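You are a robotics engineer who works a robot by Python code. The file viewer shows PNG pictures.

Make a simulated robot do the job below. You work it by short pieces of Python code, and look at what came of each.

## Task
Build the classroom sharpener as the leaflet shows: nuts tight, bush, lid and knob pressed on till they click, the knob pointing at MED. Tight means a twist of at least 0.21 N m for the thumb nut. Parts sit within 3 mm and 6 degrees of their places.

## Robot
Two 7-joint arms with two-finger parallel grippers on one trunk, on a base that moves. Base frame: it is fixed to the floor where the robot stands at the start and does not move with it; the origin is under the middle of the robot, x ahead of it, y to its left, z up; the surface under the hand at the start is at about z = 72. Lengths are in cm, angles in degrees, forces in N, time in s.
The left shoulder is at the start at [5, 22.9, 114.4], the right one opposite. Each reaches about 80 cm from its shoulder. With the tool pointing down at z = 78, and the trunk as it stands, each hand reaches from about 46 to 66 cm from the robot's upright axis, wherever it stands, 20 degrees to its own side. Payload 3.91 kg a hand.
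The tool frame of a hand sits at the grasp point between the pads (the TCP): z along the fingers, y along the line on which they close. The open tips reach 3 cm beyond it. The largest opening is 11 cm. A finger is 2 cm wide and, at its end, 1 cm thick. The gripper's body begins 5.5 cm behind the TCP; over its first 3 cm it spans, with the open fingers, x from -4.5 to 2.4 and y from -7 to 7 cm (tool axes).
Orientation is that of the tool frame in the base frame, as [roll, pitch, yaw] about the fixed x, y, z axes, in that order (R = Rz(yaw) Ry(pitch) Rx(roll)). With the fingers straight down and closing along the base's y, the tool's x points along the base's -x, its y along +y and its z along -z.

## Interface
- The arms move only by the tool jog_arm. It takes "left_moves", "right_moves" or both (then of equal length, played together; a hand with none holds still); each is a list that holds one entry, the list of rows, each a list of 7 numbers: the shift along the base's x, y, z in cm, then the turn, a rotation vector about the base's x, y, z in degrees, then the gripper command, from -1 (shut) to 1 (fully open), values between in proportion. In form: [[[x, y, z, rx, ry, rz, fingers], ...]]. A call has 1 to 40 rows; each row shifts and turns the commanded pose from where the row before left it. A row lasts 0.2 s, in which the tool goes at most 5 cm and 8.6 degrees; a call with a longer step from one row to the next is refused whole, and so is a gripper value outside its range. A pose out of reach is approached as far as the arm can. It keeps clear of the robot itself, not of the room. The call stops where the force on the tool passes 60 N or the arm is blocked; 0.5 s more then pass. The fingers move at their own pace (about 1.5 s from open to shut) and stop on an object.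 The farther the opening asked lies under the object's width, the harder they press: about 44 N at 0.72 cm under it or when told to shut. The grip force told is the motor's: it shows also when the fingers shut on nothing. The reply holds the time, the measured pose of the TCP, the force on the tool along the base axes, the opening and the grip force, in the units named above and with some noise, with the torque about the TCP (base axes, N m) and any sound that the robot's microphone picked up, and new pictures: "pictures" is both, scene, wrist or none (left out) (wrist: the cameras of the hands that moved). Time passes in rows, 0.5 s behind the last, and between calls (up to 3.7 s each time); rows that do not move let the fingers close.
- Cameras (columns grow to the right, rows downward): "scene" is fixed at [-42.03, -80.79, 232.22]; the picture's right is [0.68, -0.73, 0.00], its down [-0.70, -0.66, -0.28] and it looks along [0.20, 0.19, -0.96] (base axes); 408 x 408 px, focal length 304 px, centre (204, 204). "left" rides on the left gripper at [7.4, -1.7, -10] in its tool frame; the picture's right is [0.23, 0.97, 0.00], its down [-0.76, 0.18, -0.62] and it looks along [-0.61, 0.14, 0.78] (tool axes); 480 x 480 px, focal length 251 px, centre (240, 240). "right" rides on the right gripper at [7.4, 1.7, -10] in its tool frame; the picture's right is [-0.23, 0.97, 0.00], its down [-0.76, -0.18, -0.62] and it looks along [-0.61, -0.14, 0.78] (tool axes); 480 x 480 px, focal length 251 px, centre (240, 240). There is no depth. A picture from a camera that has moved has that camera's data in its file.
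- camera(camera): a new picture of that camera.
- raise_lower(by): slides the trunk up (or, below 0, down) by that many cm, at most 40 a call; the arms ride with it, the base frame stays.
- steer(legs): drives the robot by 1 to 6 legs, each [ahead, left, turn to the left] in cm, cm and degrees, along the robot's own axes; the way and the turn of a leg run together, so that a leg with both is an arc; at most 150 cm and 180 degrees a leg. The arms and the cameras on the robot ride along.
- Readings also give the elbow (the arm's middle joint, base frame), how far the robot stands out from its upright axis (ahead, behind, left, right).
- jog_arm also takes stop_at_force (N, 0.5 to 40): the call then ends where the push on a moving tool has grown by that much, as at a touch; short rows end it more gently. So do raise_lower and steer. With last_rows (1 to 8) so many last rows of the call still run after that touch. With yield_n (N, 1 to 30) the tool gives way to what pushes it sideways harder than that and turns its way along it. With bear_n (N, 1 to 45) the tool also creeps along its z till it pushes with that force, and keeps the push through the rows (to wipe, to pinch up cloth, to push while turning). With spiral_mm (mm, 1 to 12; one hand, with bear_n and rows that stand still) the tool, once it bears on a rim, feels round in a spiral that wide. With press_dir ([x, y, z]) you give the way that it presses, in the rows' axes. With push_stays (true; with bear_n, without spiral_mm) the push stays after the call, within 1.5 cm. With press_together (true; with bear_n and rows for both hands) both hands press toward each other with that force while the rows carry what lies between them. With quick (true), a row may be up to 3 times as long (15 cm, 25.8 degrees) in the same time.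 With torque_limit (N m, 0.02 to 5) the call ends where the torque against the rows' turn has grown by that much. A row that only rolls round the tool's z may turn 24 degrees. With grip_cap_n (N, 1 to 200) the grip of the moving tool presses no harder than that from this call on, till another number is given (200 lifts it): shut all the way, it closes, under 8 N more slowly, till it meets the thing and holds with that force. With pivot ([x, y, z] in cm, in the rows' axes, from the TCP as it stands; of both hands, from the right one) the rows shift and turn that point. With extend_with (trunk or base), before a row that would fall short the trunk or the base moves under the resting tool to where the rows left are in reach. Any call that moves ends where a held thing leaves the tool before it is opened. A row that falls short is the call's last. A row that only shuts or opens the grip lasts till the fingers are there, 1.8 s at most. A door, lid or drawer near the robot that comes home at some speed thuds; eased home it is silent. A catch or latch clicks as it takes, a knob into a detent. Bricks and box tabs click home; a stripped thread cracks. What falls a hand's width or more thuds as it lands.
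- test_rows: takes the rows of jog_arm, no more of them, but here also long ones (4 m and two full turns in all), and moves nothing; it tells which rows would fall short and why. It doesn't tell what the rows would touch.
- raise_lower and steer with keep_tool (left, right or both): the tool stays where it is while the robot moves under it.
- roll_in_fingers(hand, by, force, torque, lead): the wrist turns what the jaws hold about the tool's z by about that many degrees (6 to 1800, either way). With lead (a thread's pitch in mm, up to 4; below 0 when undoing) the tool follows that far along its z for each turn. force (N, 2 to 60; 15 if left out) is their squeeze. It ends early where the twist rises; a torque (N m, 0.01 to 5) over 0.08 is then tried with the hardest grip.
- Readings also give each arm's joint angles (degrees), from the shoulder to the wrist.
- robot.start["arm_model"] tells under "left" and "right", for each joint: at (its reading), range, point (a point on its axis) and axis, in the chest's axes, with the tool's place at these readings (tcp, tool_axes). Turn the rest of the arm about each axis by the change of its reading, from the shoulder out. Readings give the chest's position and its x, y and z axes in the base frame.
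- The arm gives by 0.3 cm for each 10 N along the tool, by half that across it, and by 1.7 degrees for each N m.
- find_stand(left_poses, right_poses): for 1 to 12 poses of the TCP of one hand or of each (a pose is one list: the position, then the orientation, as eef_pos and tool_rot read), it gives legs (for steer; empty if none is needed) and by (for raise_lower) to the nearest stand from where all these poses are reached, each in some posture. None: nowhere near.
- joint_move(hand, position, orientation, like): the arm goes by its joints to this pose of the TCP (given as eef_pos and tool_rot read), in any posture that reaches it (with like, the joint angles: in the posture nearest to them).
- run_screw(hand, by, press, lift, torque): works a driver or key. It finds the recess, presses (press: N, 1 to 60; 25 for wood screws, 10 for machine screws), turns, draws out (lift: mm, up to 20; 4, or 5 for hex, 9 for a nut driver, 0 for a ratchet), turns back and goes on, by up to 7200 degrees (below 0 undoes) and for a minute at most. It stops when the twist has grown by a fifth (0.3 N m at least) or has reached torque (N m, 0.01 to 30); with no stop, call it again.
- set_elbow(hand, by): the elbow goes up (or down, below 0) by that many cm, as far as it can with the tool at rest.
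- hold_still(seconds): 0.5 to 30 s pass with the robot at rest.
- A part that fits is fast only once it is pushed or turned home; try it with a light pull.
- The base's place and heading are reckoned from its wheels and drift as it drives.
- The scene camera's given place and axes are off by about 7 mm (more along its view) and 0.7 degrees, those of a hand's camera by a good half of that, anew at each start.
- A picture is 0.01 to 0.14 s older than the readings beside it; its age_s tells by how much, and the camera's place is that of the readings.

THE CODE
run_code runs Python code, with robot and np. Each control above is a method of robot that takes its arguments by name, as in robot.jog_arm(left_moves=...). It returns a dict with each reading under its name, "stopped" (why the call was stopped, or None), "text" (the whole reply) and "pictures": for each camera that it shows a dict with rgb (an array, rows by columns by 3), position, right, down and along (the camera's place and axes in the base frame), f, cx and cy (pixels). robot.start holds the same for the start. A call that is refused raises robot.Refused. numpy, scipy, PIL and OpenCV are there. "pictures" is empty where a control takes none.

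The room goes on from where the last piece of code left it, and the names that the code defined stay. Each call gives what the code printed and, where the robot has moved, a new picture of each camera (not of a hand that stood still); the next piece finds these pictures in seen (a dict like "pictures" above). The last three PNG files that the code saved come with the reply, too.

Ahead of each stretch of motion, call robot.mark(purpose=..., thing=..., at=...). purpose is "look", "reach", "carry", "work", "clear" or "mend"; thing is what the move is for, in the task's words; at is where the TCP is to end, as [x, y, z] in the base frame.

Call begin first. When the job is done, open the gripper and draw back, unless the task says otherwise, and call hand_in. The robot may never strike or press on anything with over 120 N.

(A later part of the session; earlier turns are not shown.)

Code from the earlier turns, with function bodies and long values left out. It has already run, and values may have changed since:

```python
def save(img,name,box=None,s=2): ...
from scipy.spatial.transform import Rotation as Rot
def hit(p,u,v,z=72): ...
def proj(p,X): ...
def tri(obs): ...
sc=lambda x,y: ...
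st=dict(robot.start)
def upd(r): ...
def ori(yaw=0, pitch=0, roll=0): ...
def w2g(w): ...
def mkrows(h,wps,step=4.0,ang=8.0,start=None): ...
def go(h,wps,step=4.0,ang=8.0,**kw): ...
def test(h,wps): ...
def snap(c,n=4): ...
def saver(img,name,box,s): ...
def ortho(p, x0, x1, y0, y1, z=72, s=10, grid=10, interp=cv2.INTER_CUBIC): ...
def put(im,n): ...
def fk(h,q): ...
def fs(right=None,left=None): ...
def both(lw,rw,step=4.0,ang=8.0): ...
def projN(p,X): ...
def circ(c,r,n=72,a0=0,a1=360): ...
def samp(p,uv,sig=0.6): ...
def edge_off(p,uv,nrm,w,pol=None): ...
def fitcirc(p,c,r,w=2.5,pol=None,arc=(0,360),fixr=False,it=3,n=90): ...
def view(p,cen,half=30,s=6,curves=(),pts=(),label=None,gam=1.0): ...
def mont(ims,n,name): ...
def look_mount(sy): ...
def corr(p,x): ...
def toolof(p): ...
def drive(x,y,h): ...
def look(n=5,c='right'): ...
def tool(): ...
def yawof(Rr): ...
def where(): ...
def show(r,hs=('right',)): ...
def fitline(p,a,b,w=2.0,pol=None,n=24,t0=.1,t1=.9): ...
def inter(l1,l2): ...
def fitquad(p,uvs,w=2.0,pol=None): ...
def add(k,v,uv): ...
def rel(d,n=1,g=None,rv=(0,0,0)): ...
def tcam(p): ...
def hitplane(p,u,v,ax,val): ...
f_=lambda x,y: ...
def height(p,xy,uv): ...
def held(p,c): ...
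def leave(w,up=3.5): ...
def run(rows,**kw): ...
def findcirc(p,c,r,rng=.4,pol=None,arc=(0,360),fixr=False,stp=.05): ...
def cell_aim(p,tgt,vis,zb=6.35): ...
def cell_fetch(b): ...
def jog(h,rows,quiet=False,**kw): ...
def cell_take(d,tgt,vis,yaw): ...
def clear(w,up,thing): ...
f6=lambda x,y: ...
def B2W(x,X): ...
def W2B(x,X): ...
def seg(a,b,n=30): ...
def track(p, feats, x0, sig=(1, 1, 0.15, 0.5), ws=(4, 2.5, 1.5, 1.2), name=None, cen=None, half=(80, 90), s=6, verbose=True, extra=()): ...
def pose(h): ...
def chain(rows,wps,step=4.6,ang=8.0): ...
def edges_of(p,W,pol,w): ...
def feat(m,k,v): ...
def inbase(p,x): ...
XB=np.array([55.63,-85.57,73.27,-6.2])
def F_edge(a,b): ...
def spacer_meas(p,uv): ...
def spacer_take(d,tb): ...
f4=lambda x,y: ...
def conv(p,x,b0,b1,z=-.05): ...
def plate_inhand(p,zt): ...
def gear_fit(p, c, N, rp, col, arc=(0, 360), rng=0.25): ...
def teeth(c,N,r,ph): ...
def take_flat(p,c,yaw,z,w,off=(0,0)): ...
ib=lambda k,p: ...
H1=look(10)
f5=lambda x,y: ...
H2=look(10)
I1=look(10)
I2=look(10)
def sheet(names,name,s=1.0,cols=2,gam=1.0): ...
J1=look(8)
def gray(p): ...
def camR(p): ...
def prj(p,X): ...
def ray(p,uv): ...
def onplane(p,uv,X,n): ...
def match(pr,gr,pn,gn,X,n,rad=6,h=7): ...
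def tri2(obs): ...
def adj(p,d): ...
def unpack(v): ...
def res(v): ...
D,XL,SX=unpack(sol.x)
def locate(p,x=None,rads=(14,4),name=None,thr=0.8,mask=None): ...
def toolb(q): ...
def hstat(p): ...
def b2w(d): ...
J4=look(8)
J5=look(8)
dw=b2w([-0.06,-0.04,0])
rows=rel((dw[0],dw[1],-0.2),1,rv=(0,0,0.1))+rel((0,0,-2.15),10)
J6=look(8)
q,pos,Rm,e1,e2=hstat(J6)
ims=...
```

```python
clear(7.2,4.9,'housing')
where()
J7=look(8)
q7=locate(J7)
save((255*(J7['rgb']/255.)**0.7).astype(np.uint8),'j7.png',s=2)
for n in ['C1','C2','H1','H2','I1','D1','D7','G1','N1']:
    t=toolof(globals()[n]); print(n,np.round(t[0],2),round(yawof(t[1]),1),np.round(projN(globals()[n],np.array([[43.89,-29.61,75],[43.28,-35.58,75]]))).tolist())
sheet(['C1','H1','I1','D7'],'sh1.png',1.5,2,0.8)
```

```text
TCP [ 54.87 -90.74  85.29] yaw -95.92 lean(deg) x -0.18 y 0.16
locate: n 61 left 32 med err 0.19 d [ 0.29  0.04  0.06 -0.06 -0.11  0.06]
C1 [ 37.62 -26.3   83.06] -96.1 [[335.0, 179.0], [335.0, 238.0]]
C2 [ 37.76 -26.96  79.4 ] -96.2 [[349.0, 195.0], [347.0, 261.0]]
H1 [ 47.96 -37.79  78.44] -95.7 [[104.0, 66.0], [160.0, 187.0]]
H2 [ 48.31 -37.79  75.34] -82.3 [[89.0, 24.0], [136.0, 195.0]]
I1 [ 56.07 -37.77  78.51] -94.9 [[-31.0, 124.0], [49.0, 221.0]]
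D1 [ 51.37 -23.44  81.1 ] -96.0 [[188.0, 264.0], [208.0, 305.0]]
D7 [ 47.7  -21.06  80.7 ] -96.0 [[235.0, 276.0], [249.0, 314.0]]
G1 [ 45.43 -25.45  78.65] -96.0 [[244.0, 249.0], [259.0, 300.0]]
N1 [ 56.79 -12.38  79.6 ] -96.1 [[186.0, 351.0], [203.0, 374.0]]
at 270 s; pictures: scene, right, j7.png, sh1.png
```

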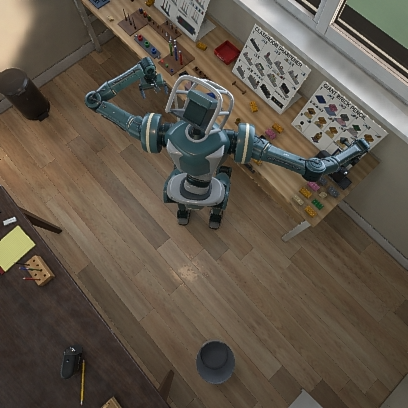

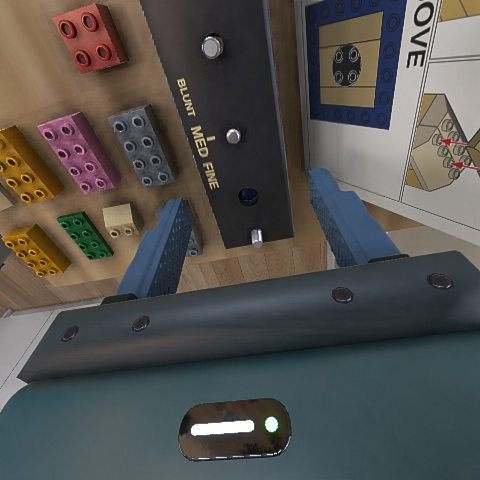

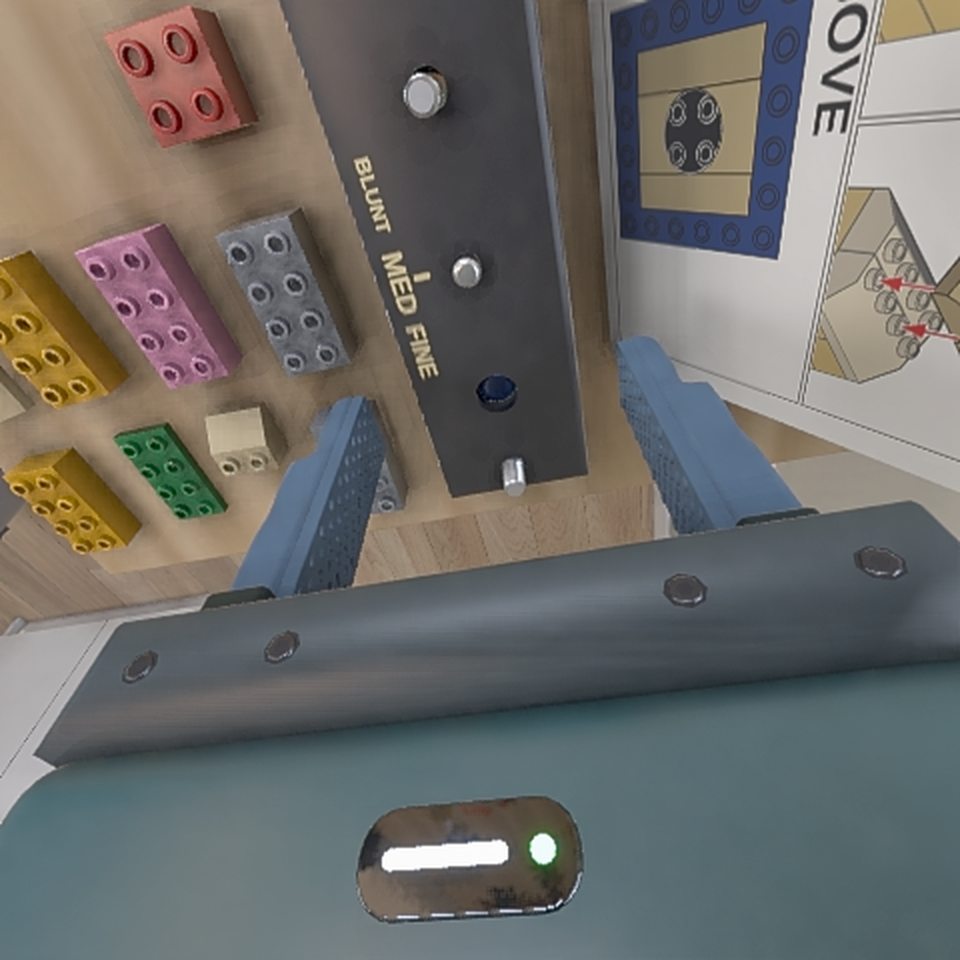

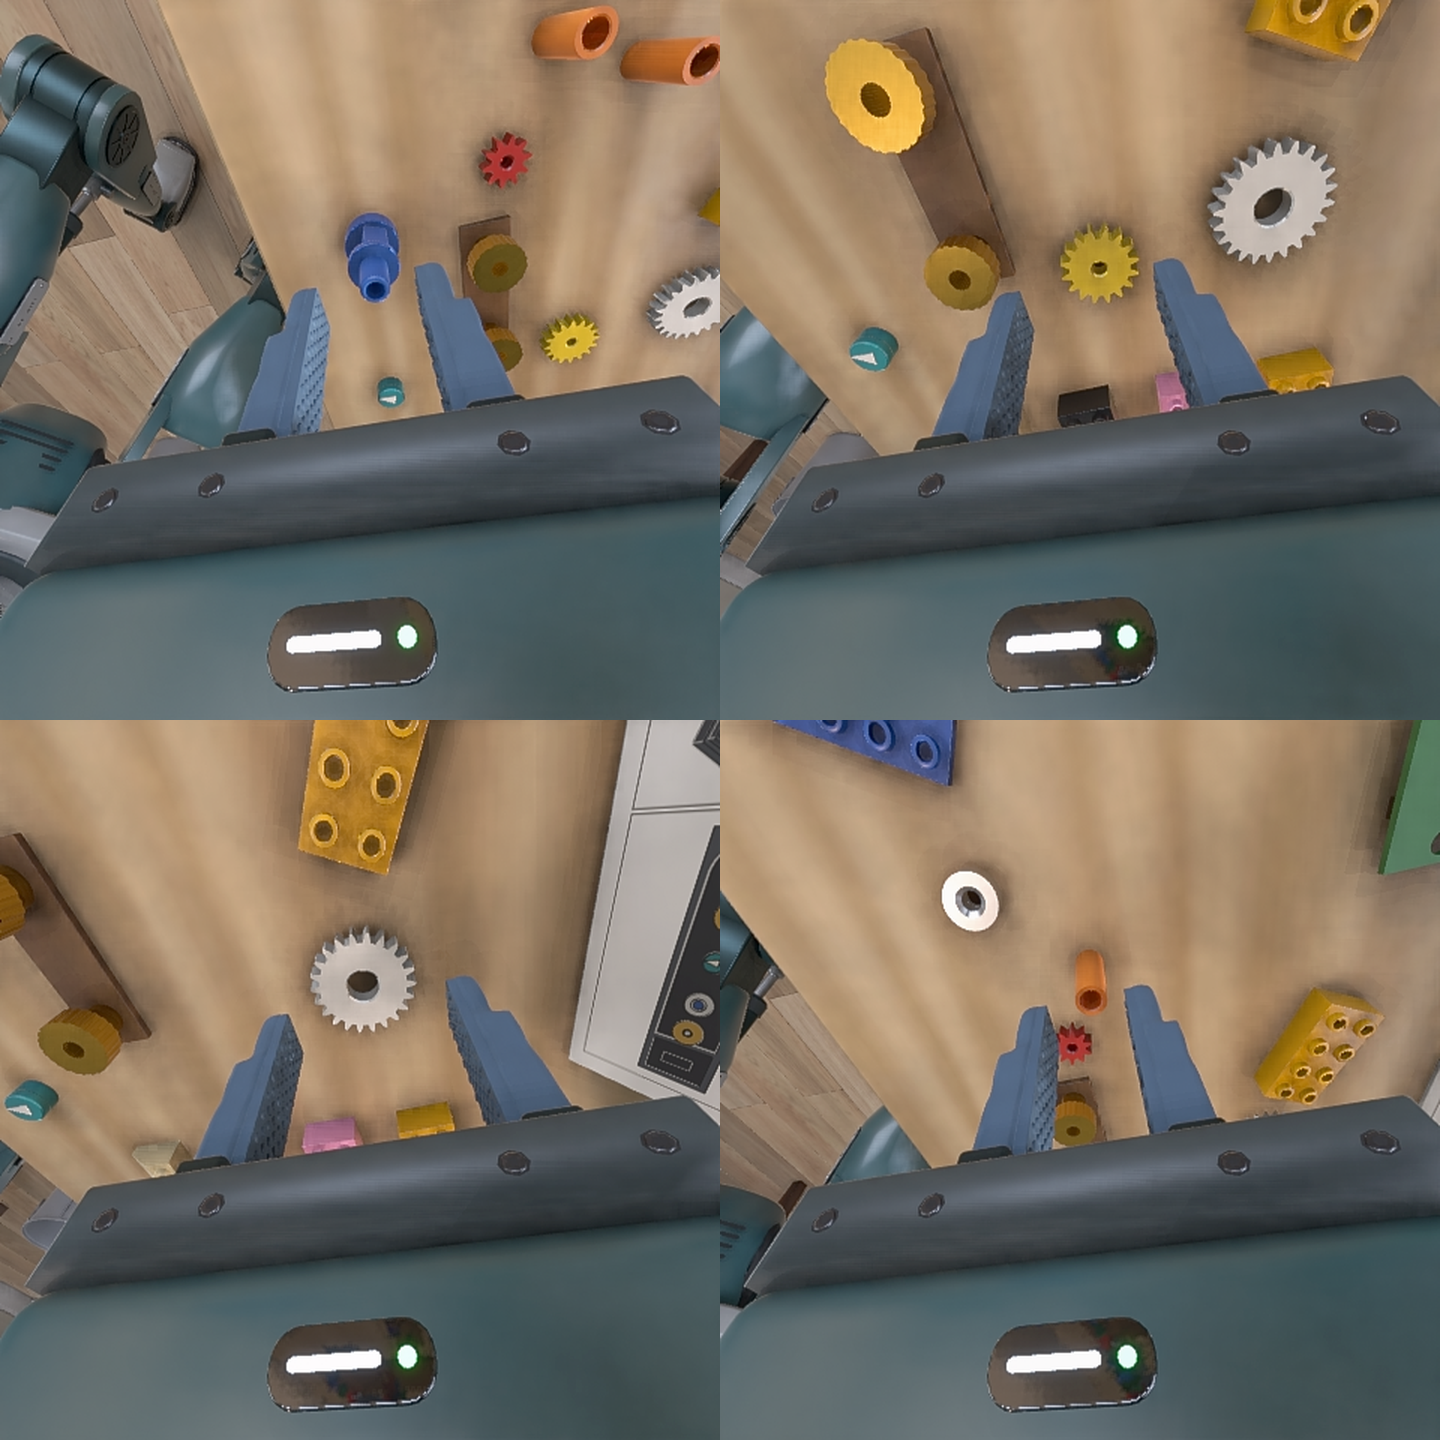

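```python
NA=np.array([43.89,-29.61,75]); NB=np.array([43.28,-35.58,75])
ims=[]
for n,c in [('I1',NB),('I2',NB),('H1',NB),('H2',NB),('C2',NA),('G1',NA),('H1',NA),('C1',NA)]:
    p_=globals()[n]
    ims.append(view(p_,c-np.array([0,0,1.0]),half=48,s=4,curves=[circ(c,1.5,24),circ(c-np.array([0,0,1]),1.5,24)],gam=0.6,label=n))
mont(ims,4,'m.png')
print(tri([(H1,(159.8,186.5)),(I1,(48.7,219.7)),(H2,(136,195))]))
```

```text
Traceback (most recent call last):
  File "code115", line 7, in <module>
    print(tri([(H1,(159.8,186.5)),(I1,(48.7,219.7)),(H2,(136,195))]))
          ~~~^^^^^^^^^^^^^^^^^^^^^^^^^^^^^^^^^^^^^^^^^^^^^^^^^^^^^^^
  File "code2", line 14, in tri
    for p,u,v in obs:
        ^^^^^
ValueError: not enough values to unpack (expected 3, got 2)
at 270 s; pictures: m.png
```

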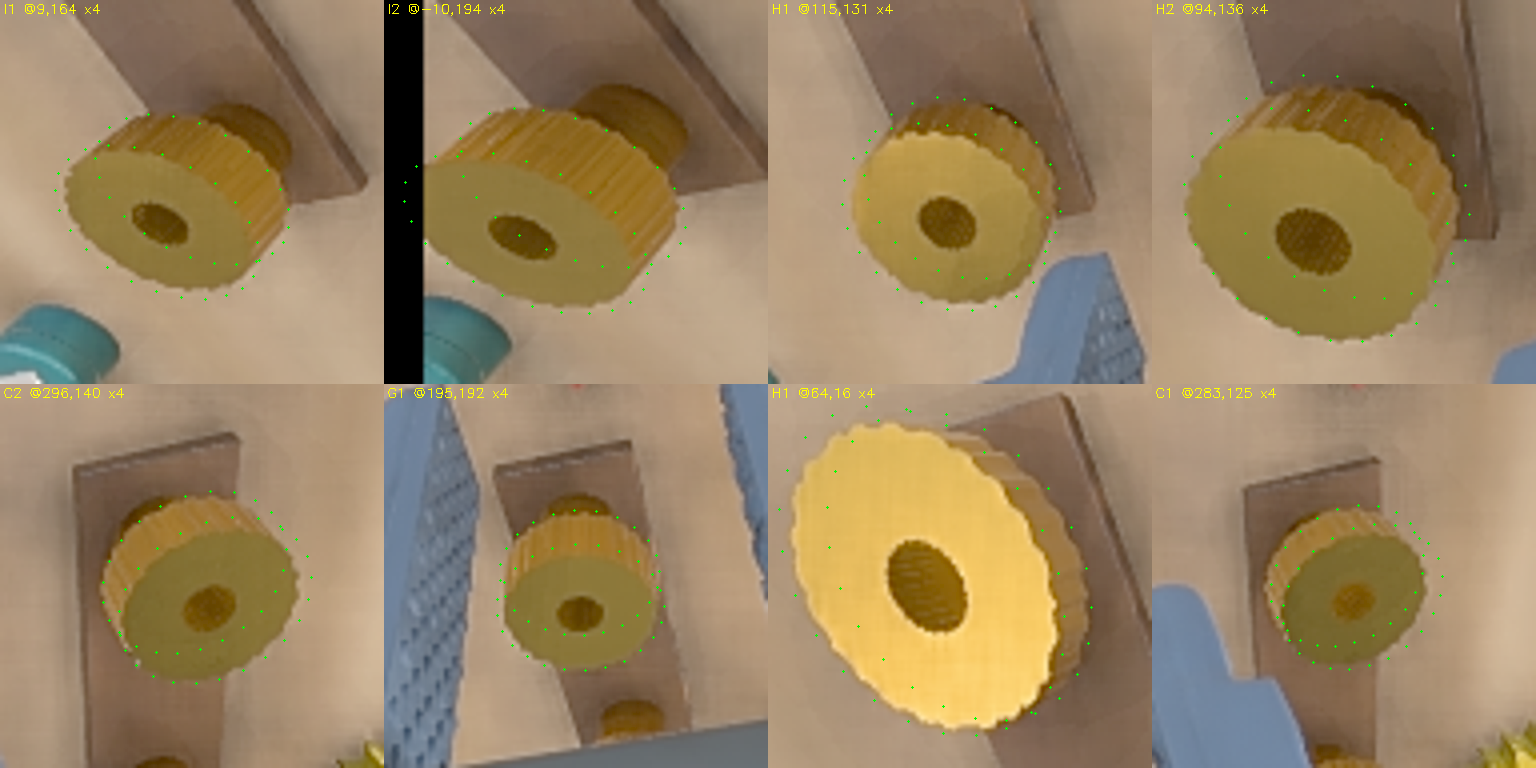

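```python
print(tri([(H1,151.5+8,186.0),(I1,48.4,219.4),(I2,24.2,253.0),(H2,134.0,196.0)]))
robot.mark(purpose='reach',thing='first thumb nut',at=[43.0,-35.55,76.3])
rows=chain([],[((54.3,-86,86),None,None,2.5),((45,-44,82.5),ori(-96.2),w2g(4.4),4.8),((43.3,-37.3,80.2),None,None,3.6),((43.0,-35.6,79.2),None,None,2.0)])
print(len(rows)); run(rows)
K1=look(8)
save(K1['rgb'],'k1.png',s=2)
```

```text
Traceback (most recent call last):
  File "code116", line 1, in <module>
    print(tri([(H1,151.5+8,186.0),(I1,48.4,219.4),(I2,24.2,253.0),(H2,134.0,196.0)]))
          ~~~^^^^^^^^^^^^^^^^^^^^^^^^^^^^^^^^^^^^^^^^^^^^^^^^^^^^^^^^^^^^^^^^^^^^^^^
  File "code2", line 15, in tri
    o,d=ray(p,u,v);M=np.eye(3)-np.outer(d,d);A+=M;b+=M@o
        ~~~^^^^^^^
TypeError: ray() takes 2 positional arguments but 3 were given
at 270 s; pictures: none, as the robot has not moved
```

```python
def ray(p,u,v=None):
    if v is None:
        uv=np.atleast_2d(u); return np.stack([(uv[:,0]-p['cx'])/p['f'],(uv[:,1]-p['cy'])/p['f'],np.ones(len(uv))],1)@camR(p).T
    d=camR(p)@np.array([(u-p['cx'])/p['f'],(v-p['cy'])/p['f'],1.0]); return np.array(p['position'],float),d/np.linalg.norm(d)
print(tri([(H1,159.5,186.0),(I1,48.4,219.4),(I2,24.2,253.0),(H2,134.0,196.0)]), hit(J1,216.5,31,78.55))
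robot.mark(purpose='reach',thing='first thumb nut',at=[43.0,-35.55,76.3])
rows=chain([],[((54.3,-86,86),None,None,2.5),((45,-44,82.5),ori(-96.2),w2g(4.4),4.8),((43.3,-37.3,80.2),None,None,3.6),((43.0,-35.6,79.2),None,None,2.0)])
print(len(rows)); run(rows)
K1=look(8)
save(K1['rgb'],'k1.png',s=2)
```

```text
(array([ 43.26, -35.53,  75.03]), [array([-0.6,  0.3]), array([-0.6,  1. ]), array([0.8, 0.3]), array([ 1.1, -2.1])]) [63.99 10.78 78.55]
15
t 273.4 stopped: None
right F [0.7, -0.3, -0.2] T [-0.01, -0.01, 0.03] w 4.41 gf 0.1 q [65.4, 63.6, -82.0, 131.2, -107.6, 86.9, 18.5] chest z 106.74
TCP [ 42.55 -35.61  78.93] yaw -96.55 lean(deg) x 0.45 y -0.18
at 273 s; pictures: scene, right, k1.png
```

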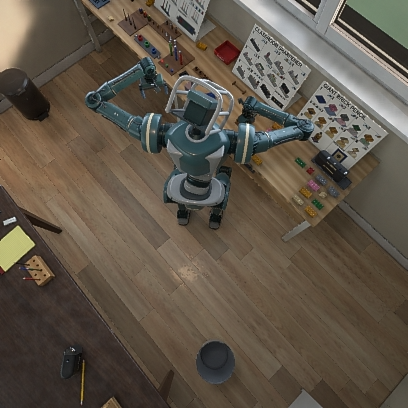

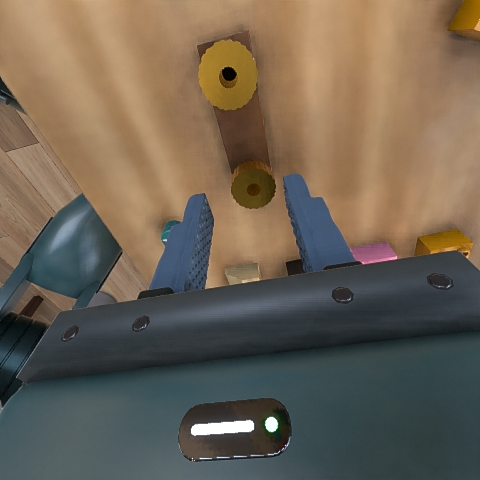

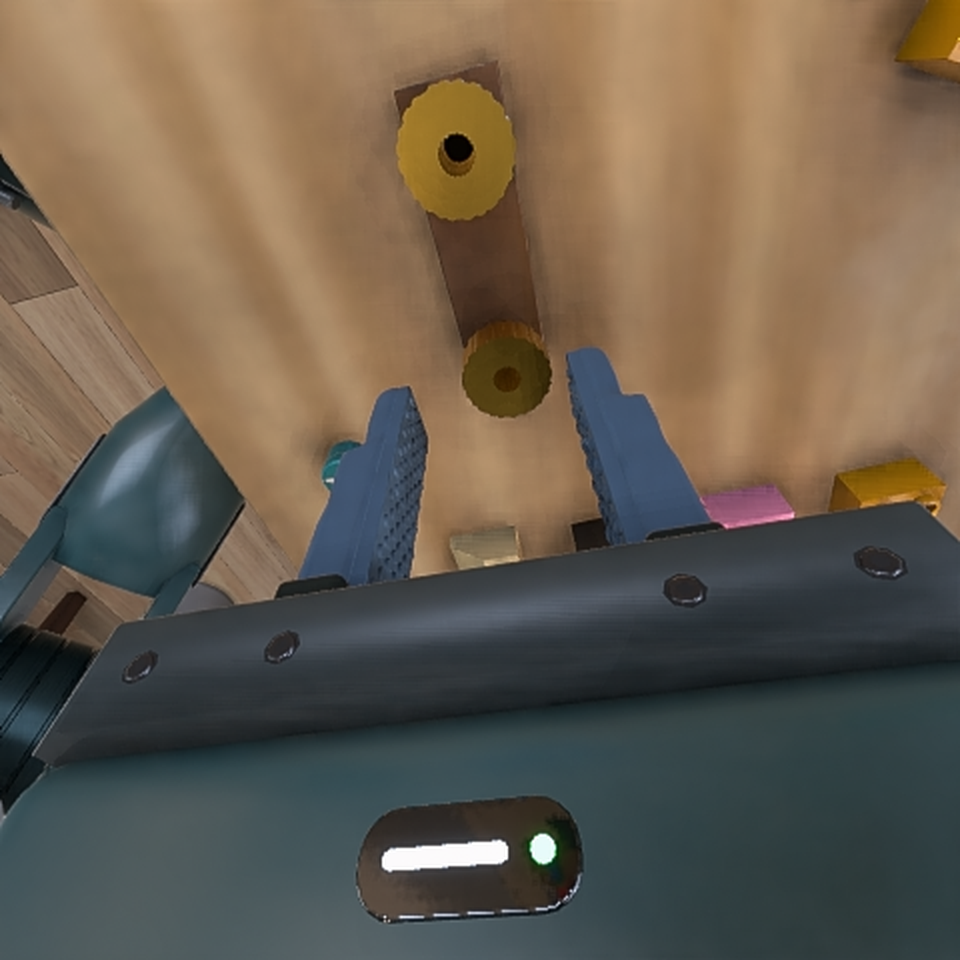

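```python
for z in (74.85,75.0,75.15):
    a=fitcirc(K1,hit(K1,228,75,z),1.38,w=3); b=fitcirc(K1,hit(K1,253.5,189,z),1.38,w=2.5,arc=(140,400)); bh=fitcirc(K1,hit(K1,253.5,189,z),0.4,w=2)
    print(z,a,b,bh,np.linalg.norm(a[0]-b[0]))
z=75.0
a=fitcirc(K1,hit(K1,228,75,z),1.38,w=3); b=fitcirc(K1,hit(K1,253.5,189,z),1.38,w=2.5,arc=(140,400))
mont([view(K1,a[0],half=42,s=8,curves=[circ(a[0],a[1],24)],gam=0.7),view(K1,b[0],half=42,s=8,curves=[circ(b[0],b[1],24),circ(b[0],0.4,12)],gam=0.5)],2,'m.png')
print(toolof(K1)[0])
```

```text
74.85 (array([ 43.67, -29.7 ,  74.85]), np.float64(1.4004180008689915), 0.34090256402412655) (array([ 43.02, -35.69,  74.85]), np.float64(1.3865474534031674), 0.18785317003502258) (array([ 43.02, -35.71,  74.85]), np.float64(0.422342241503186), 0.07722838639990293) 6.026053656789463
75.0 (array([ 43.68, -29.69,  75.  ]), np.float64(1.3847175108868441), 0.365109155660309) (array([ 43.04, -35.61,  75.  ]), np.float64(1.3719044585608384), 0.23350696826407857) (array([ 43.04, -35.64,  75.  ]), np.float64(0.4178076723820489), 0.07851905356231031) 5.962670902812743
75.15 (array([ 43.69, -29.67,  75.15]), np.float64(1.3695557967921903), 0.3522166081137866) (array([ 43.05, -35.54,  75.15]), np.float64(1.357269212879157), 0.23905910472016817) (array([ 43.05, -35.56,  75.15]), np.float64(0.41335820220003217), 0.07769720737294518) 5.899279372780337
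[ 42.55 -35.61  78.93]
at 273 s; pictures: m.png
```

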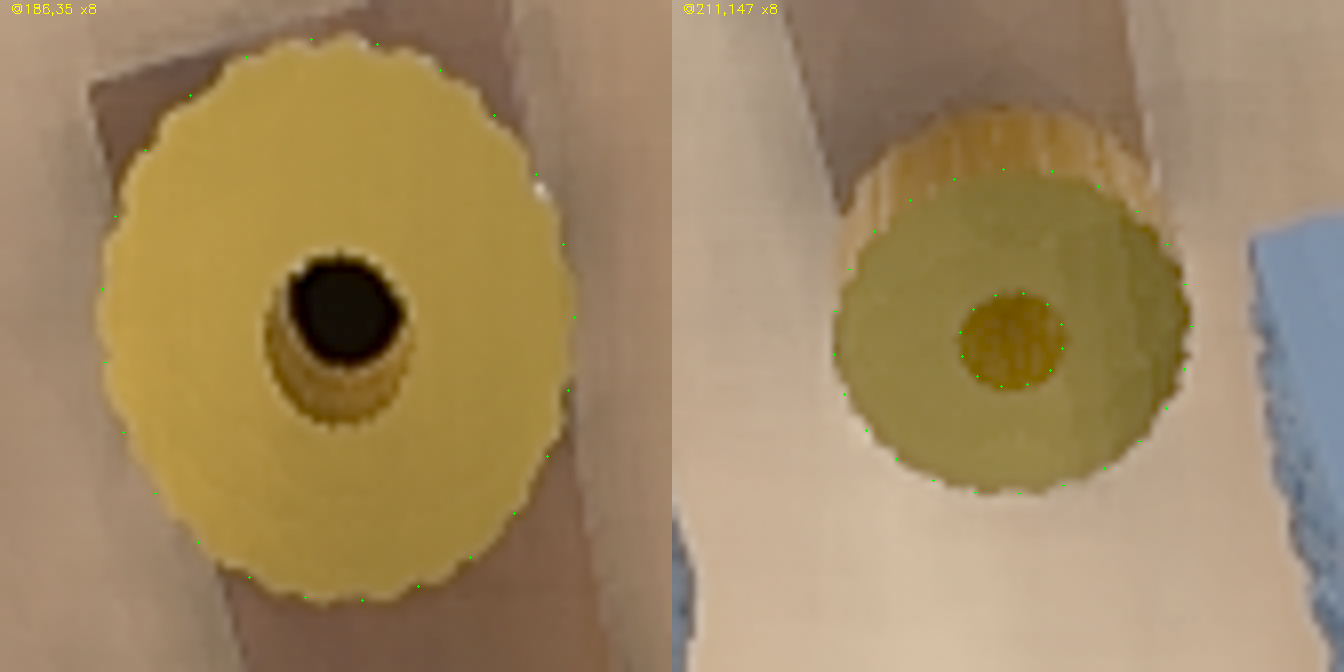

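```python
def grab(p,tgt,w,yaw=-96.2,last=1.4):
    pt,Rt=toolof(p); d=np.array(tgt,float)-pt
    rv=(ori(yaw)*Rt.inv()).as_rotvec(degrees=True)
    n=max(1,int(np.ceil(np.linalg.norm(rv)/8)))
    rows=rel((d[0],d[1],d[2]+last),n,rv=tuple(rv))+rel((0,0,-last),1)+rel((0,0,0),1,g=w2g(w))
    return jog('right',rows)
grab(K1,(43.03,-35.67,76.25),1.9)
K2=look(8); Tk=tcam(K2)
for z in (1.2,1.35,1.5):
    print(fitcirc(Tk,hit(Tk,243,225,z) if False else (0,0,z),0.42,w=4),fitcirc(Tk,(6.0,0,z),1.4,w=4))
c,r,e=findcirc(Tk,(0,0,1.35),0.42,rng=0.3)[:3]; print(c,r,e)
put(view(Tk,c,half=45,s=8,curves=[circ(c,1.4,24),circ(c,r,12)],pts=[(0,0,1.35)],gam=0.6),'v.png')
```

```text
t 275.4 stopped: None
right F [-2.8, -0.8, 0.4] T [0.0, 0.05, 0.0] w 2.6 gf 43.0 q [62.5, 63.2, -83.3, 127.9, -110.3, 83.2, 15.5] chest z 106.73
TCP [ 43.28 -35.6   76.47] yaw -95.85 lean(deg) x -0.35 y 0.23
(array([-0.04,  0.01,  1.2 ]), np.float64(0.4122675588893933), 0.13365211596691545) (array([ 5.86, -0.07,  1.2 ]), np.float64(1.3641326652469503), 0.4418847370196207)
(array([-0.14, -0.01,  1.35]), np.float64(0.4171853757949847), 0.1838768954869902) (array([ 5.84, -0.09,  1.35]), np.float64(1.3837705168053454), 0.41374981567569225)
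(array([-0.24, -0.02,  1.5 ]), np.float64(0.42334038746504843), 0.13436462542104785) (array([ 5.83, -0.1 ,  1.5 ]), np.float64(1.4014015715467514), 0.392921548964034)
[-0.14 -0.    1.35] 0.41853568492043103 0.17227191698251043
at 275 s; pictures: scene, right, v.png
```

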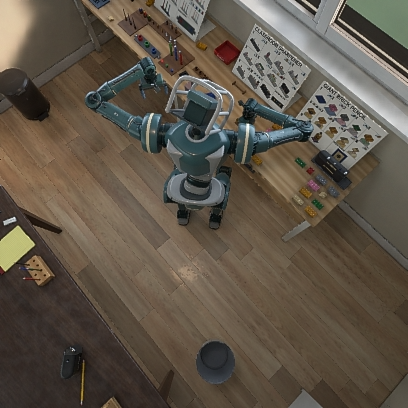

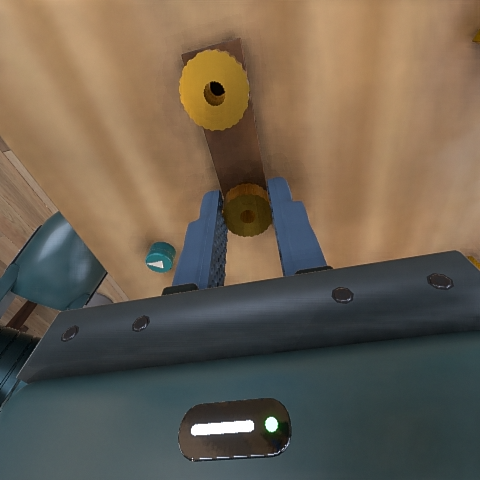

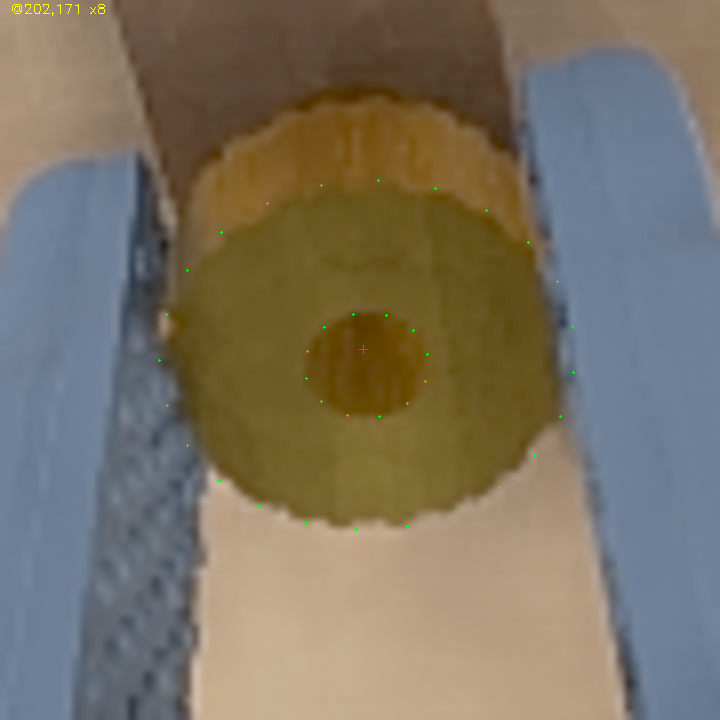

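```python
NUT=np.array([-0.2,-0.02,1.45])
dloc=np.array([0.27,0.03,0.03])
sw=B2W(XB,SX[0]-dloc); print(sw)
tg=sw-ori(-96.2).apply(NUT*[1,1,0]); tg[2]=86.4
robot.mark(purpose='carry',thing='first thumb nut',at=[float(tg[0]),float(tg[1]),84.6])
p0,_=pose('right')
rows=chain([],[((p0[0],p0[1],p0[2]+2.2),None,None,1.1),((44.5,-39,82),None,None,3.5),((53.5,-72,87.2),ori(-96.2),None,4.8),((tg[0]-0.1,tg[1]+2,86.8),None,None,3.5),(tuple(tg),None,None,1.2)])
print(len(rows)); run(rows)
K3=look(8); q=locate(K3); pos,Rm=toolb(q); Tk=tcam(K3)
c,r,e=findcirc(Tk,NUT,0.42,rng=0.2)[:3]; print('nut in tool',c,r,e)
print('TCPb',np.round(pos,2),'yaw',round(yawof(Rm),2),'z axis',np.round(np.degrees(Rm.apply([0,0,1])[:2]),2),'S1-nutbottom',np.round(SX[0]-pos-Rm.apply([c[0],c[1],4.1]),2))
put(view(q,pos+Rm.apply(c),half=60,s=6,curves=[circ(SX[0],0.36,24),circ(SX[1],0.36,24)],gam=0.6),'v.png')
```

```text
[ 55.54 -83.48  80.94]
18
t 279.3 stopped: None
right F [0.7, 0.6, -1.0] T [0.0, 0.0, 0.01] w 2.6 gf 43.7 q [69.3, 117.3, -84.6, 83.3, -79.1, 78.2, -83.7] chest z 106.8
TCP [ 55.85 -83.19  86.61] yaw -96.43 lean(deg) x 0.07 y 0.12
locate: n 46 left 19 med err 0.18 d [ 0.33  0.13  0.06 -0.01  0.04  0.18]
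nut in tool [-0.21 -0.01  1.45] 0.42421129768859084 0.0801190272735378
TCPb [ 0.31  2.51 13.4 ] yaw -90.04 z axis [0.02 0.11] S1-nutbottom [-0.36 -0.22 -1.6 ]
at 279 s; pictures: scene, right, v.png
```

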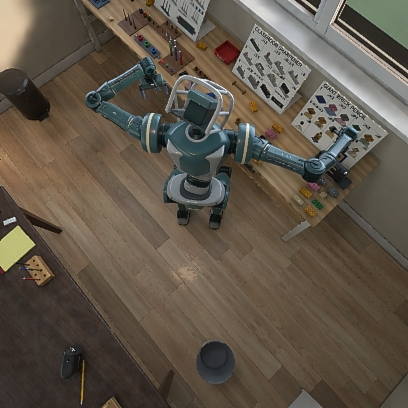

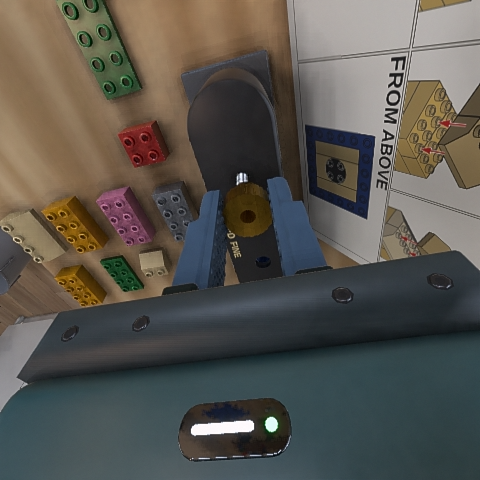

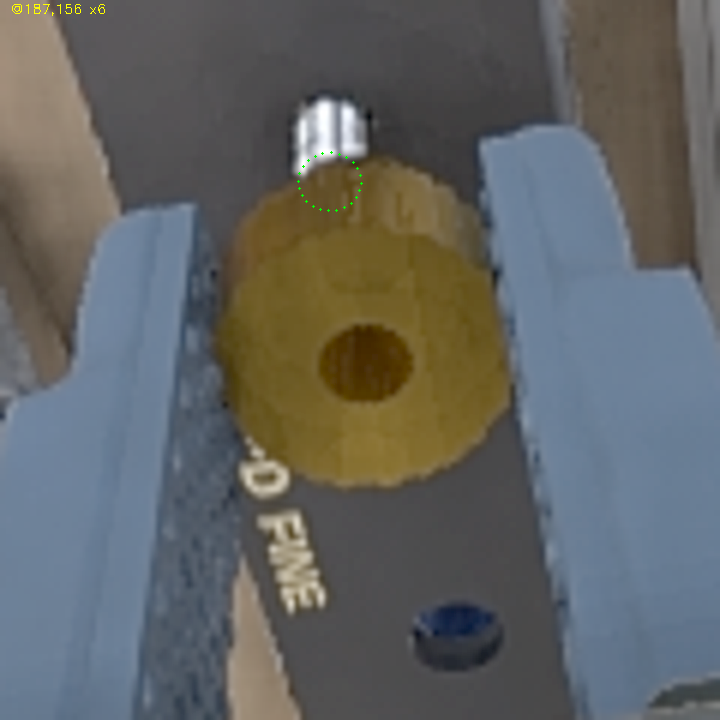

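```python
def nstat(p,S,zb=4.1,show=True):
    q=locate(p); pos,Rm=toolb(q); Tk=tcam(p)
    c,r,e=findcirc(Tk,NUT,0.42,rng=0.2)[:3]; print('nut in tool',np.round(c,2),round(r,3))
    er=S-pos-Rm.apply([c[0],c[1],zb])
    print('TCPb',np.round(pos,2),'yaw',round(yawof(Rm),2),'z axis',np.round(np.degrees(Rm.apply([0,0,1])[:2]),2),'S-nutbottom',np.round(er,2))
    if show: put(view(q,pos+Rm.apply(c),half=60,s=6,curves=[circ(S,0.36,24)],gam=0.6),'v.png')
    return q,pos,Rm,er
dw=b2w([-0.34,-0.21,0])
jog('right',rel((dw[0],dw[1],-1.1),2))
K4=look(8); q,pos,Rm,er=nstat(K4,SX[0])
```

```text
t 280.1 stopped: None
right F [0.8, 0.3, -0.9] T [0.0, -0.02, 0.01] w 2.6 gf 43.9 q [69.4, 117.6, -87.0, 83.8, -78.8, 75.8, -83.9] chest z 106.8
TCP [ 55.49 -83.44  85.33] yaw -96.32 lean(deg) x 0.14 y -0.07
locate: n 47 left 22 med err 0.19 d [0.34 0.25 0.07 0.01 0.05 0.1 ]
nut in tool [-0.21 -0.01  1.45] 0.425
TCPb [-0.02  2.36 12.13] yaw -90.02 z axis [ 0.1  -0.04] S-nutbottom [-0.03 -0.05 -0.34]
at 280 s; pictures: scene, right, v.png
```

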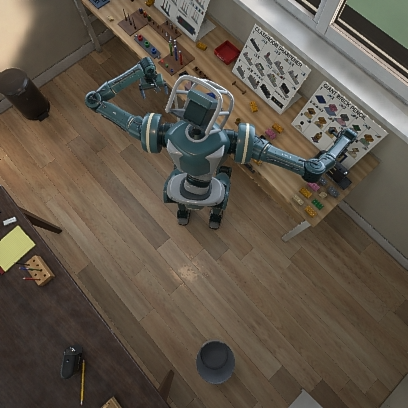

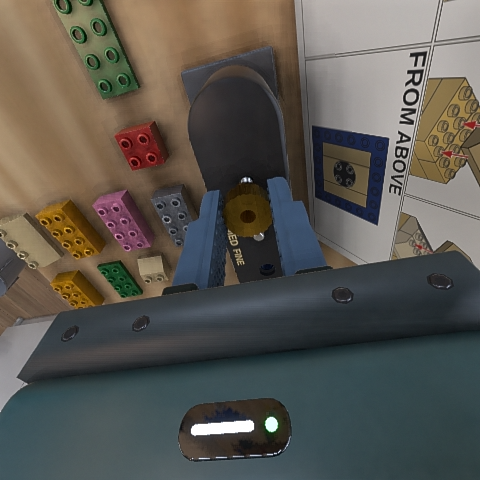

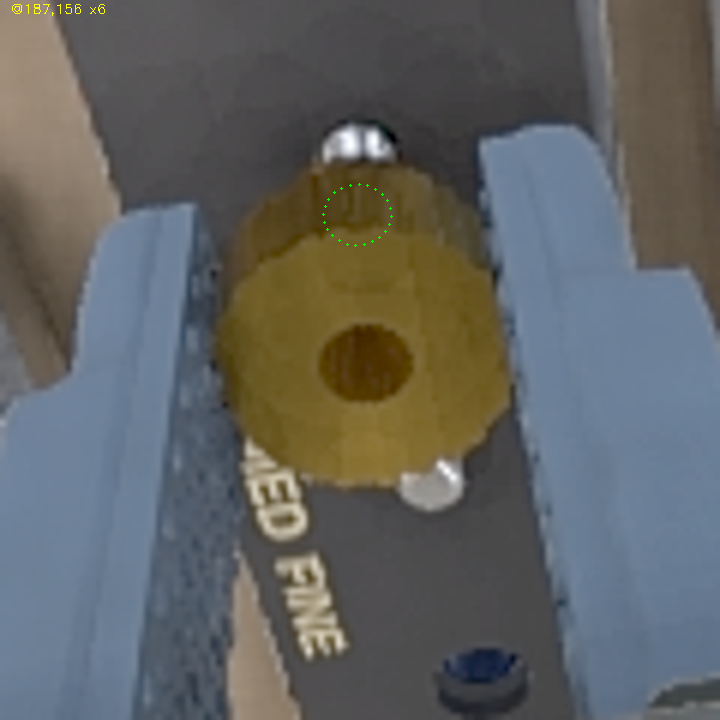

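```python
dw=b2w([-0.02,-0.04,0])
jog('right',rel((dw[0],dw[1],-0.15),1)+rel((0,0,-1.5),10),stop_at_force=5)
K5=look(8); q,pos,Rm,er=nstat(K5,SX[0])
print(st['text'])
```

```text
t 281.4 stopped: stopped in row 4 (right hand): the force on the tool changed by as much as was asked; the commanded pose now lies on the row's line, as far along as the tool got
right F [2.0, 1.8, 0.5] T [0.06, -0.12, -0.01] w 2.6 gf 43.3 q [69.3, 117.6, -87.5, 83.7, -78.5, 75.2, -84.2] chest z 106.8
  > stopped in row 4 (right hand): the force on the tool changed by as much as was asked; the commanded pose now lies on the row's line, as far along as the tool got
TCP [ 55.51 -83.45  85.08] yaw -96.36 lean(deg) x 0.37 y 0.09
locate: n 47 left 21 med err 0.17 d [ 0.28  0.15  0.08 -0.03  0.07  0.12]
nut in tool [-0.21 -0.01  1.45] 0.425
TCPb [-0.07  2.23 11.9 ] yaw -90.04 z axis [0.28 0.1 ] S-nutbottom [ 0.01  0.06 -0.1 ]
clock: 281.4
left_eef_pos: [16.5, 8.41, 95.06]
left_tool_rot: [-179.9, -0.1, -125.4]
left_contact_force: [0.3, 0.7, 0.3]
left_torque: [0.02, 0.01, 0.03]
left_gripper_width: 11.01
left_gripper_force: 0.0
left_joint angles: [88.7, 68.6, -73.7, 123.8, 98.2, -102.7, 75.9]
left_elbow: [-11.64, 17.43, 107.18]
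right_eef_pos: [55.42, -83.37, 85.13]
right_tool_rot: [179.7, 0.0, 83.6]
right_contact_force: [2.0, 1.8, 0.5]
right_torque: [0.06, -0.12, -0.01]
right_gripper_width: 2.6
right_gripper_force: 43.3
right_joint angles: [69.3, 117.6, -87.5, 83.7, -78.5, 75.2, -84.2]
right_elbow: [26.35, -81.15, 111.32]
right joints allow a turn about the tool's z of: [260.0, -80.0]
trunk travel left (down, up): [-28.8, 21.5]
robot x, y, heading: [2.45, -35.08, 34.6]
stands out: [40.8, 29.5, 57.6, 75.2]
chest position: [2.8, -35.12, 106.8]
chest axes: [[0.8226, 0.5686, -0.0002], [-0.5686, 0.8226, -0.0001], [0.0001, 0.0002, 1.0]]
stopped in row 4 (right hand): the force on the tool changed by as much as was asked; the commanded pose now lies on the row's line, as far along as the tool got
at 281 s; pictures: scene, v.png
```

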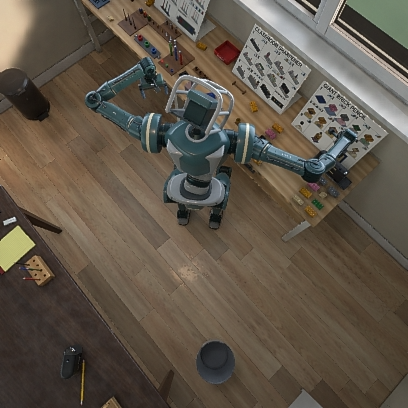

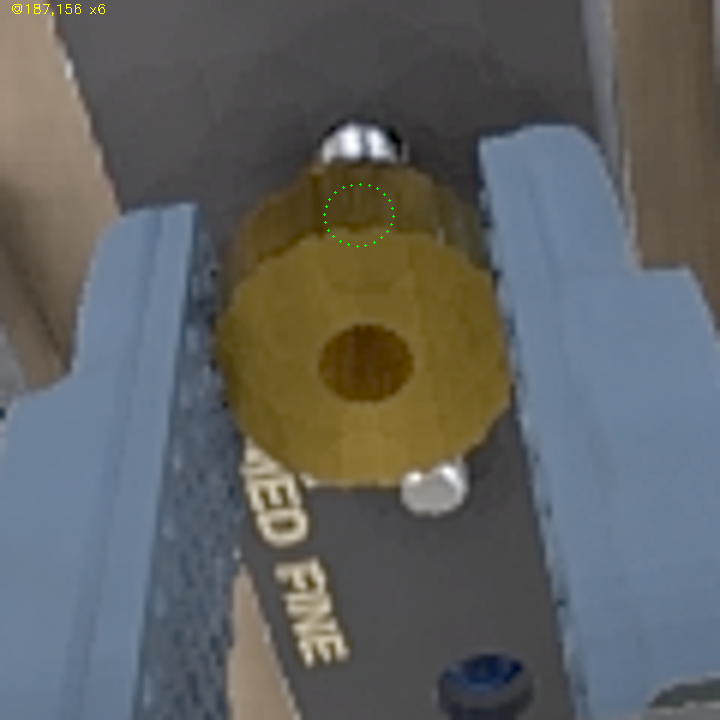

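```python
robot.mark(purpose='work',thing='first thumb nut',at=[55.5,-83.4,83.9])
Rt=tool()[1]
pv=Rt.apply([-0.21,-0.01,4.1])
rows=rel((0.03,0.04,0),1)+rel((0,0,0),2)+rel((0,0,0),15,rv=(0,0,-240))
print(rows[3],pv)
jog('right',rows,bear_n=6,pivot=[float(v) for v in pv],torque_limit=0.2)
K6=look(8)
print(st['right_eef_pos'],st["right joints allow a turn about the tool's z of"])
save((255*(K6['rgb']/255.)**0.7).astype(np.uint8),'k6.png',s=2)
```

```text
[0.0, 0.0, 0.0, 0.0, 0.0, -16.0, -0.6545454545454545] [-0.01 -0.2  -4.1 ]
t 285.5 stopped: None
right F [5.3, 5.8, 5.9] T [-0.06, 0.05, 0.01] w 2.6 gf 43.3 q [32.5, 119.9, -77.0, 83.5, -54.4, 56.6, 147.1] chest z 106.89
TCP [ 55.36 -83.46  84.35] yaw 23.65 lean(deg) x 0.57 y 0.23
[55.37, -83.44, 84.5] [90.0, -320.0]
at 285 s; pictures: scene, right, k6.png
```

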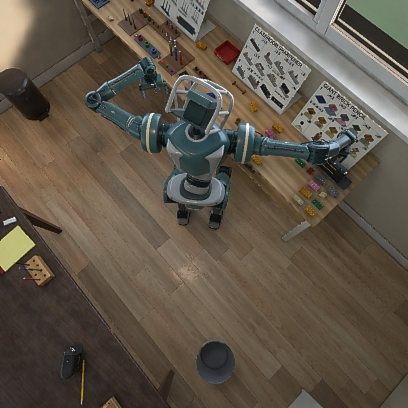

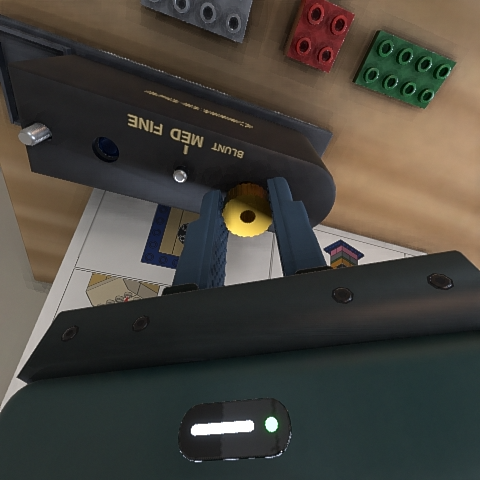

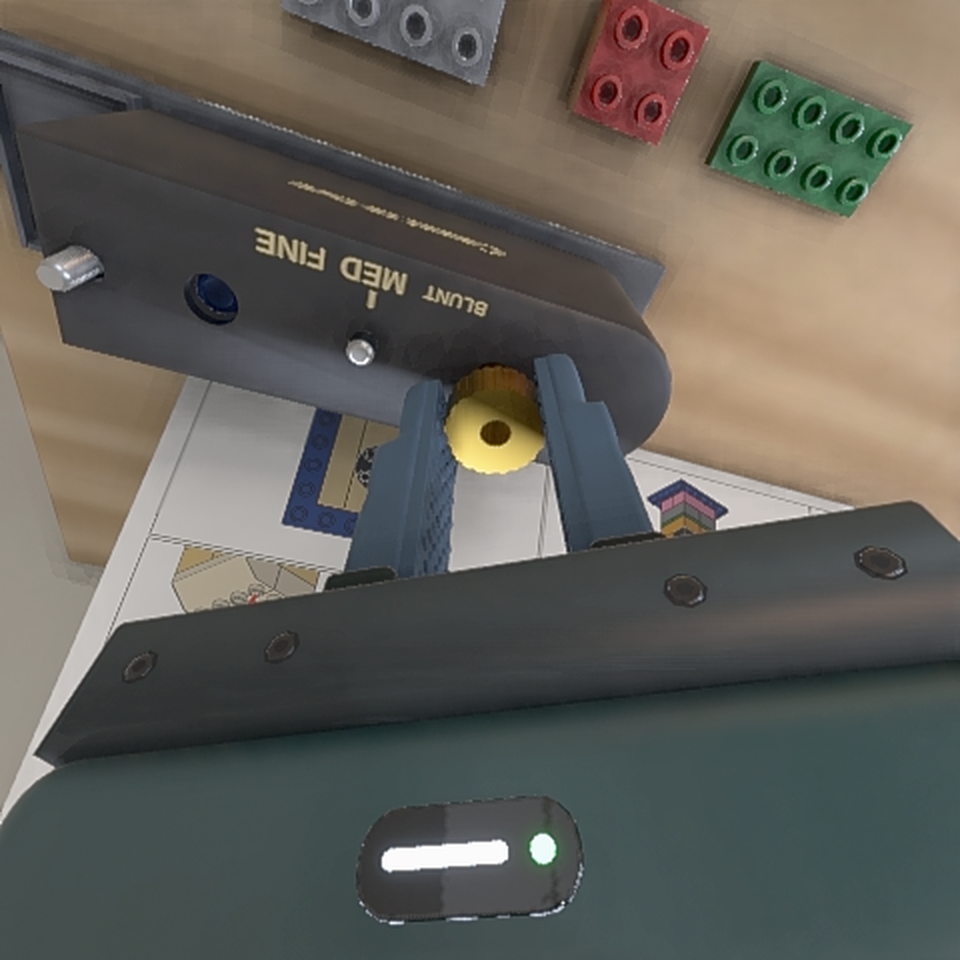

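```python
rows=rel((0,0,0),1,g=w2g(3.7))+rel((0.2,0.2,0.1),10,rv=(0,0,240))
try:
    jog('right',rows)
except robot.Refused as e:
    print(e)
K7=look(8); q=locate(K7); pos,Rm=toolb(q)
print('TCPb',np.round(pos,2),'yaw',round(yawof(Rm),2),'z axis',np.round(np.degrees(Rm.apply([0,0,1])[:2]),2))
def nuttop(q,S,z0):
    best=[]
    for z in (z0-0.2,z0,z0+0.2):
        c,r,e=findcirc(q,(S[0],S[1],z),0.42,rng=0.25)[:3]; best.append(c)
    best=np.array(best); t=np.polyfit(best[:,1]-S[1],best[:,2],1)[1]; a=np.polyval(np.polyfit(best[:,2],best[:,0],1),t)
    print('nut top z',round(t,2),'a',round(a,2)); return t
zt=nuttop(q,SX[0],9.8)
put(view(q,(SX[0][0],SX[0][1],zt),half=60,s=6,curves=[circ((SX[0][0],SX[0][1],zt),1.4,24)],gam=0.6),'v.png')
print('S1 in tool',np.round(Rm.inv().apply(np.array([SX[0][0],SX[0][1],zt])-pos),2))
```

```text
t 289.1 stopped: None
right F [1.5, 2.3, 5.6] T [0.11, 0.01, 0.02] w 2.6 gf 43.0 q [59.9, 117.6, -85.0, 83.8, -73.5, 69.8, -84.9] chest z 106.65
TCP [ 55.5  -83.41  84.35] yaw -96.58 lean(deg) x 0.27 y -0.16
locate: n 45 left 20 med err 0.23 d [ 0.29  0.11  0.14 -0.   -0.08 -0.35]
TCPb [-0.1   2.25 11.22] yaw -90.73 z axis [ 0.37 -0.13]
nut top z 9.82 a -0.11
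S1 in tool [-0.14  0.04  1.4 ]
at 289 s; pictures: scene, right, v.png
```

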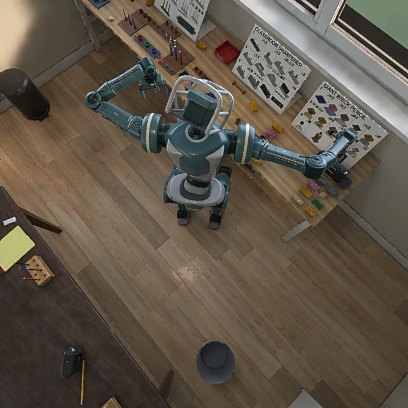

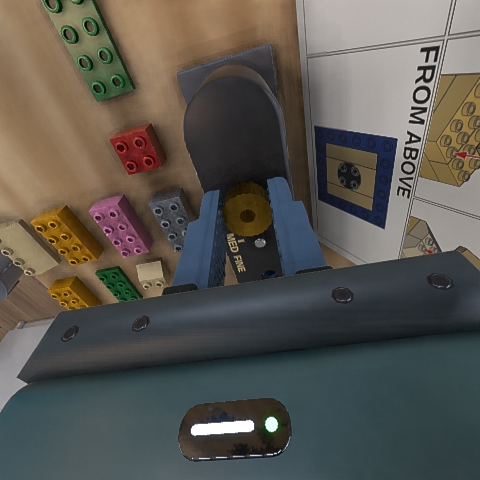

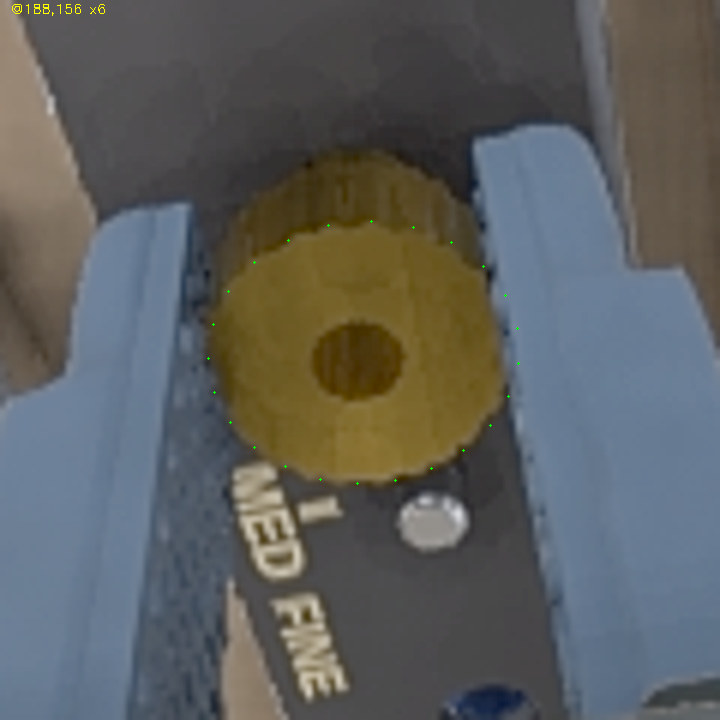

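```python
r=robot.roll_in_fingers(hand='right',by=1800,force=15,torque=0.08,lead=1.25)
upd(r); print(r['text'])
K8=look(8)
save((255*(K8['rgb']/255.)**0.7).astype(np.uint8),'k8.png',s=2)
```

```text
clock: 350.8
left_eef_pos: [16.5, 8.4, 95.08]
left_tool_rot: [-180.0, 0.0, -125.5]
left_contact_force: [0.0, -0.5, 0.0]
left_mean force: [0.11, 0.28, -0.1]
left_torque: [0.02, -0.03, -0.02]
left_gripper_width: 11.01
left_gripper_force: 0.0
left_joint angles: [88.9, 68.6, -73.6, 123.7, 98.4, -102.9, 76.0]
left_elbow: [-11.51, 17.09, 107.18]
right_eef_pos: [55.55, -83.47, 84.01]
right_tool_rot: [-180.0, -0.1, 132.6]
right_contact_force: [0.3, 0.3, 0.6]
right_mean force: [-0.11, 0.25, -0.03]
right_torque: [0.01, 0.0, -0.01]
right_gripper_width: 4.15
right_gripper_force: 0.0
right_joint angles: [-36.2, 133.3, -69.6, 83.0, 28.4, 47.0, 166.5]
right_elbow: [43.61, -63.75, 122.3]
trunk travel left (down, up): [-28.6, 21.7]
robot x, y, heading: [2.45, -35.08, 34.6]
stands out: [40.8, 29.5, 57.6, 74.5]
chest position: [2.67, -35.05, 106.65]
chest axes: [[0.8226, 0.5686, 0.0], [-0.5686, 0.8226, 0.0], [0.0, 0.0, 1.0]]
fingers rolled: 1210.0
strokes: 7
at 351 s; pictures: scene, right, k8.png
```

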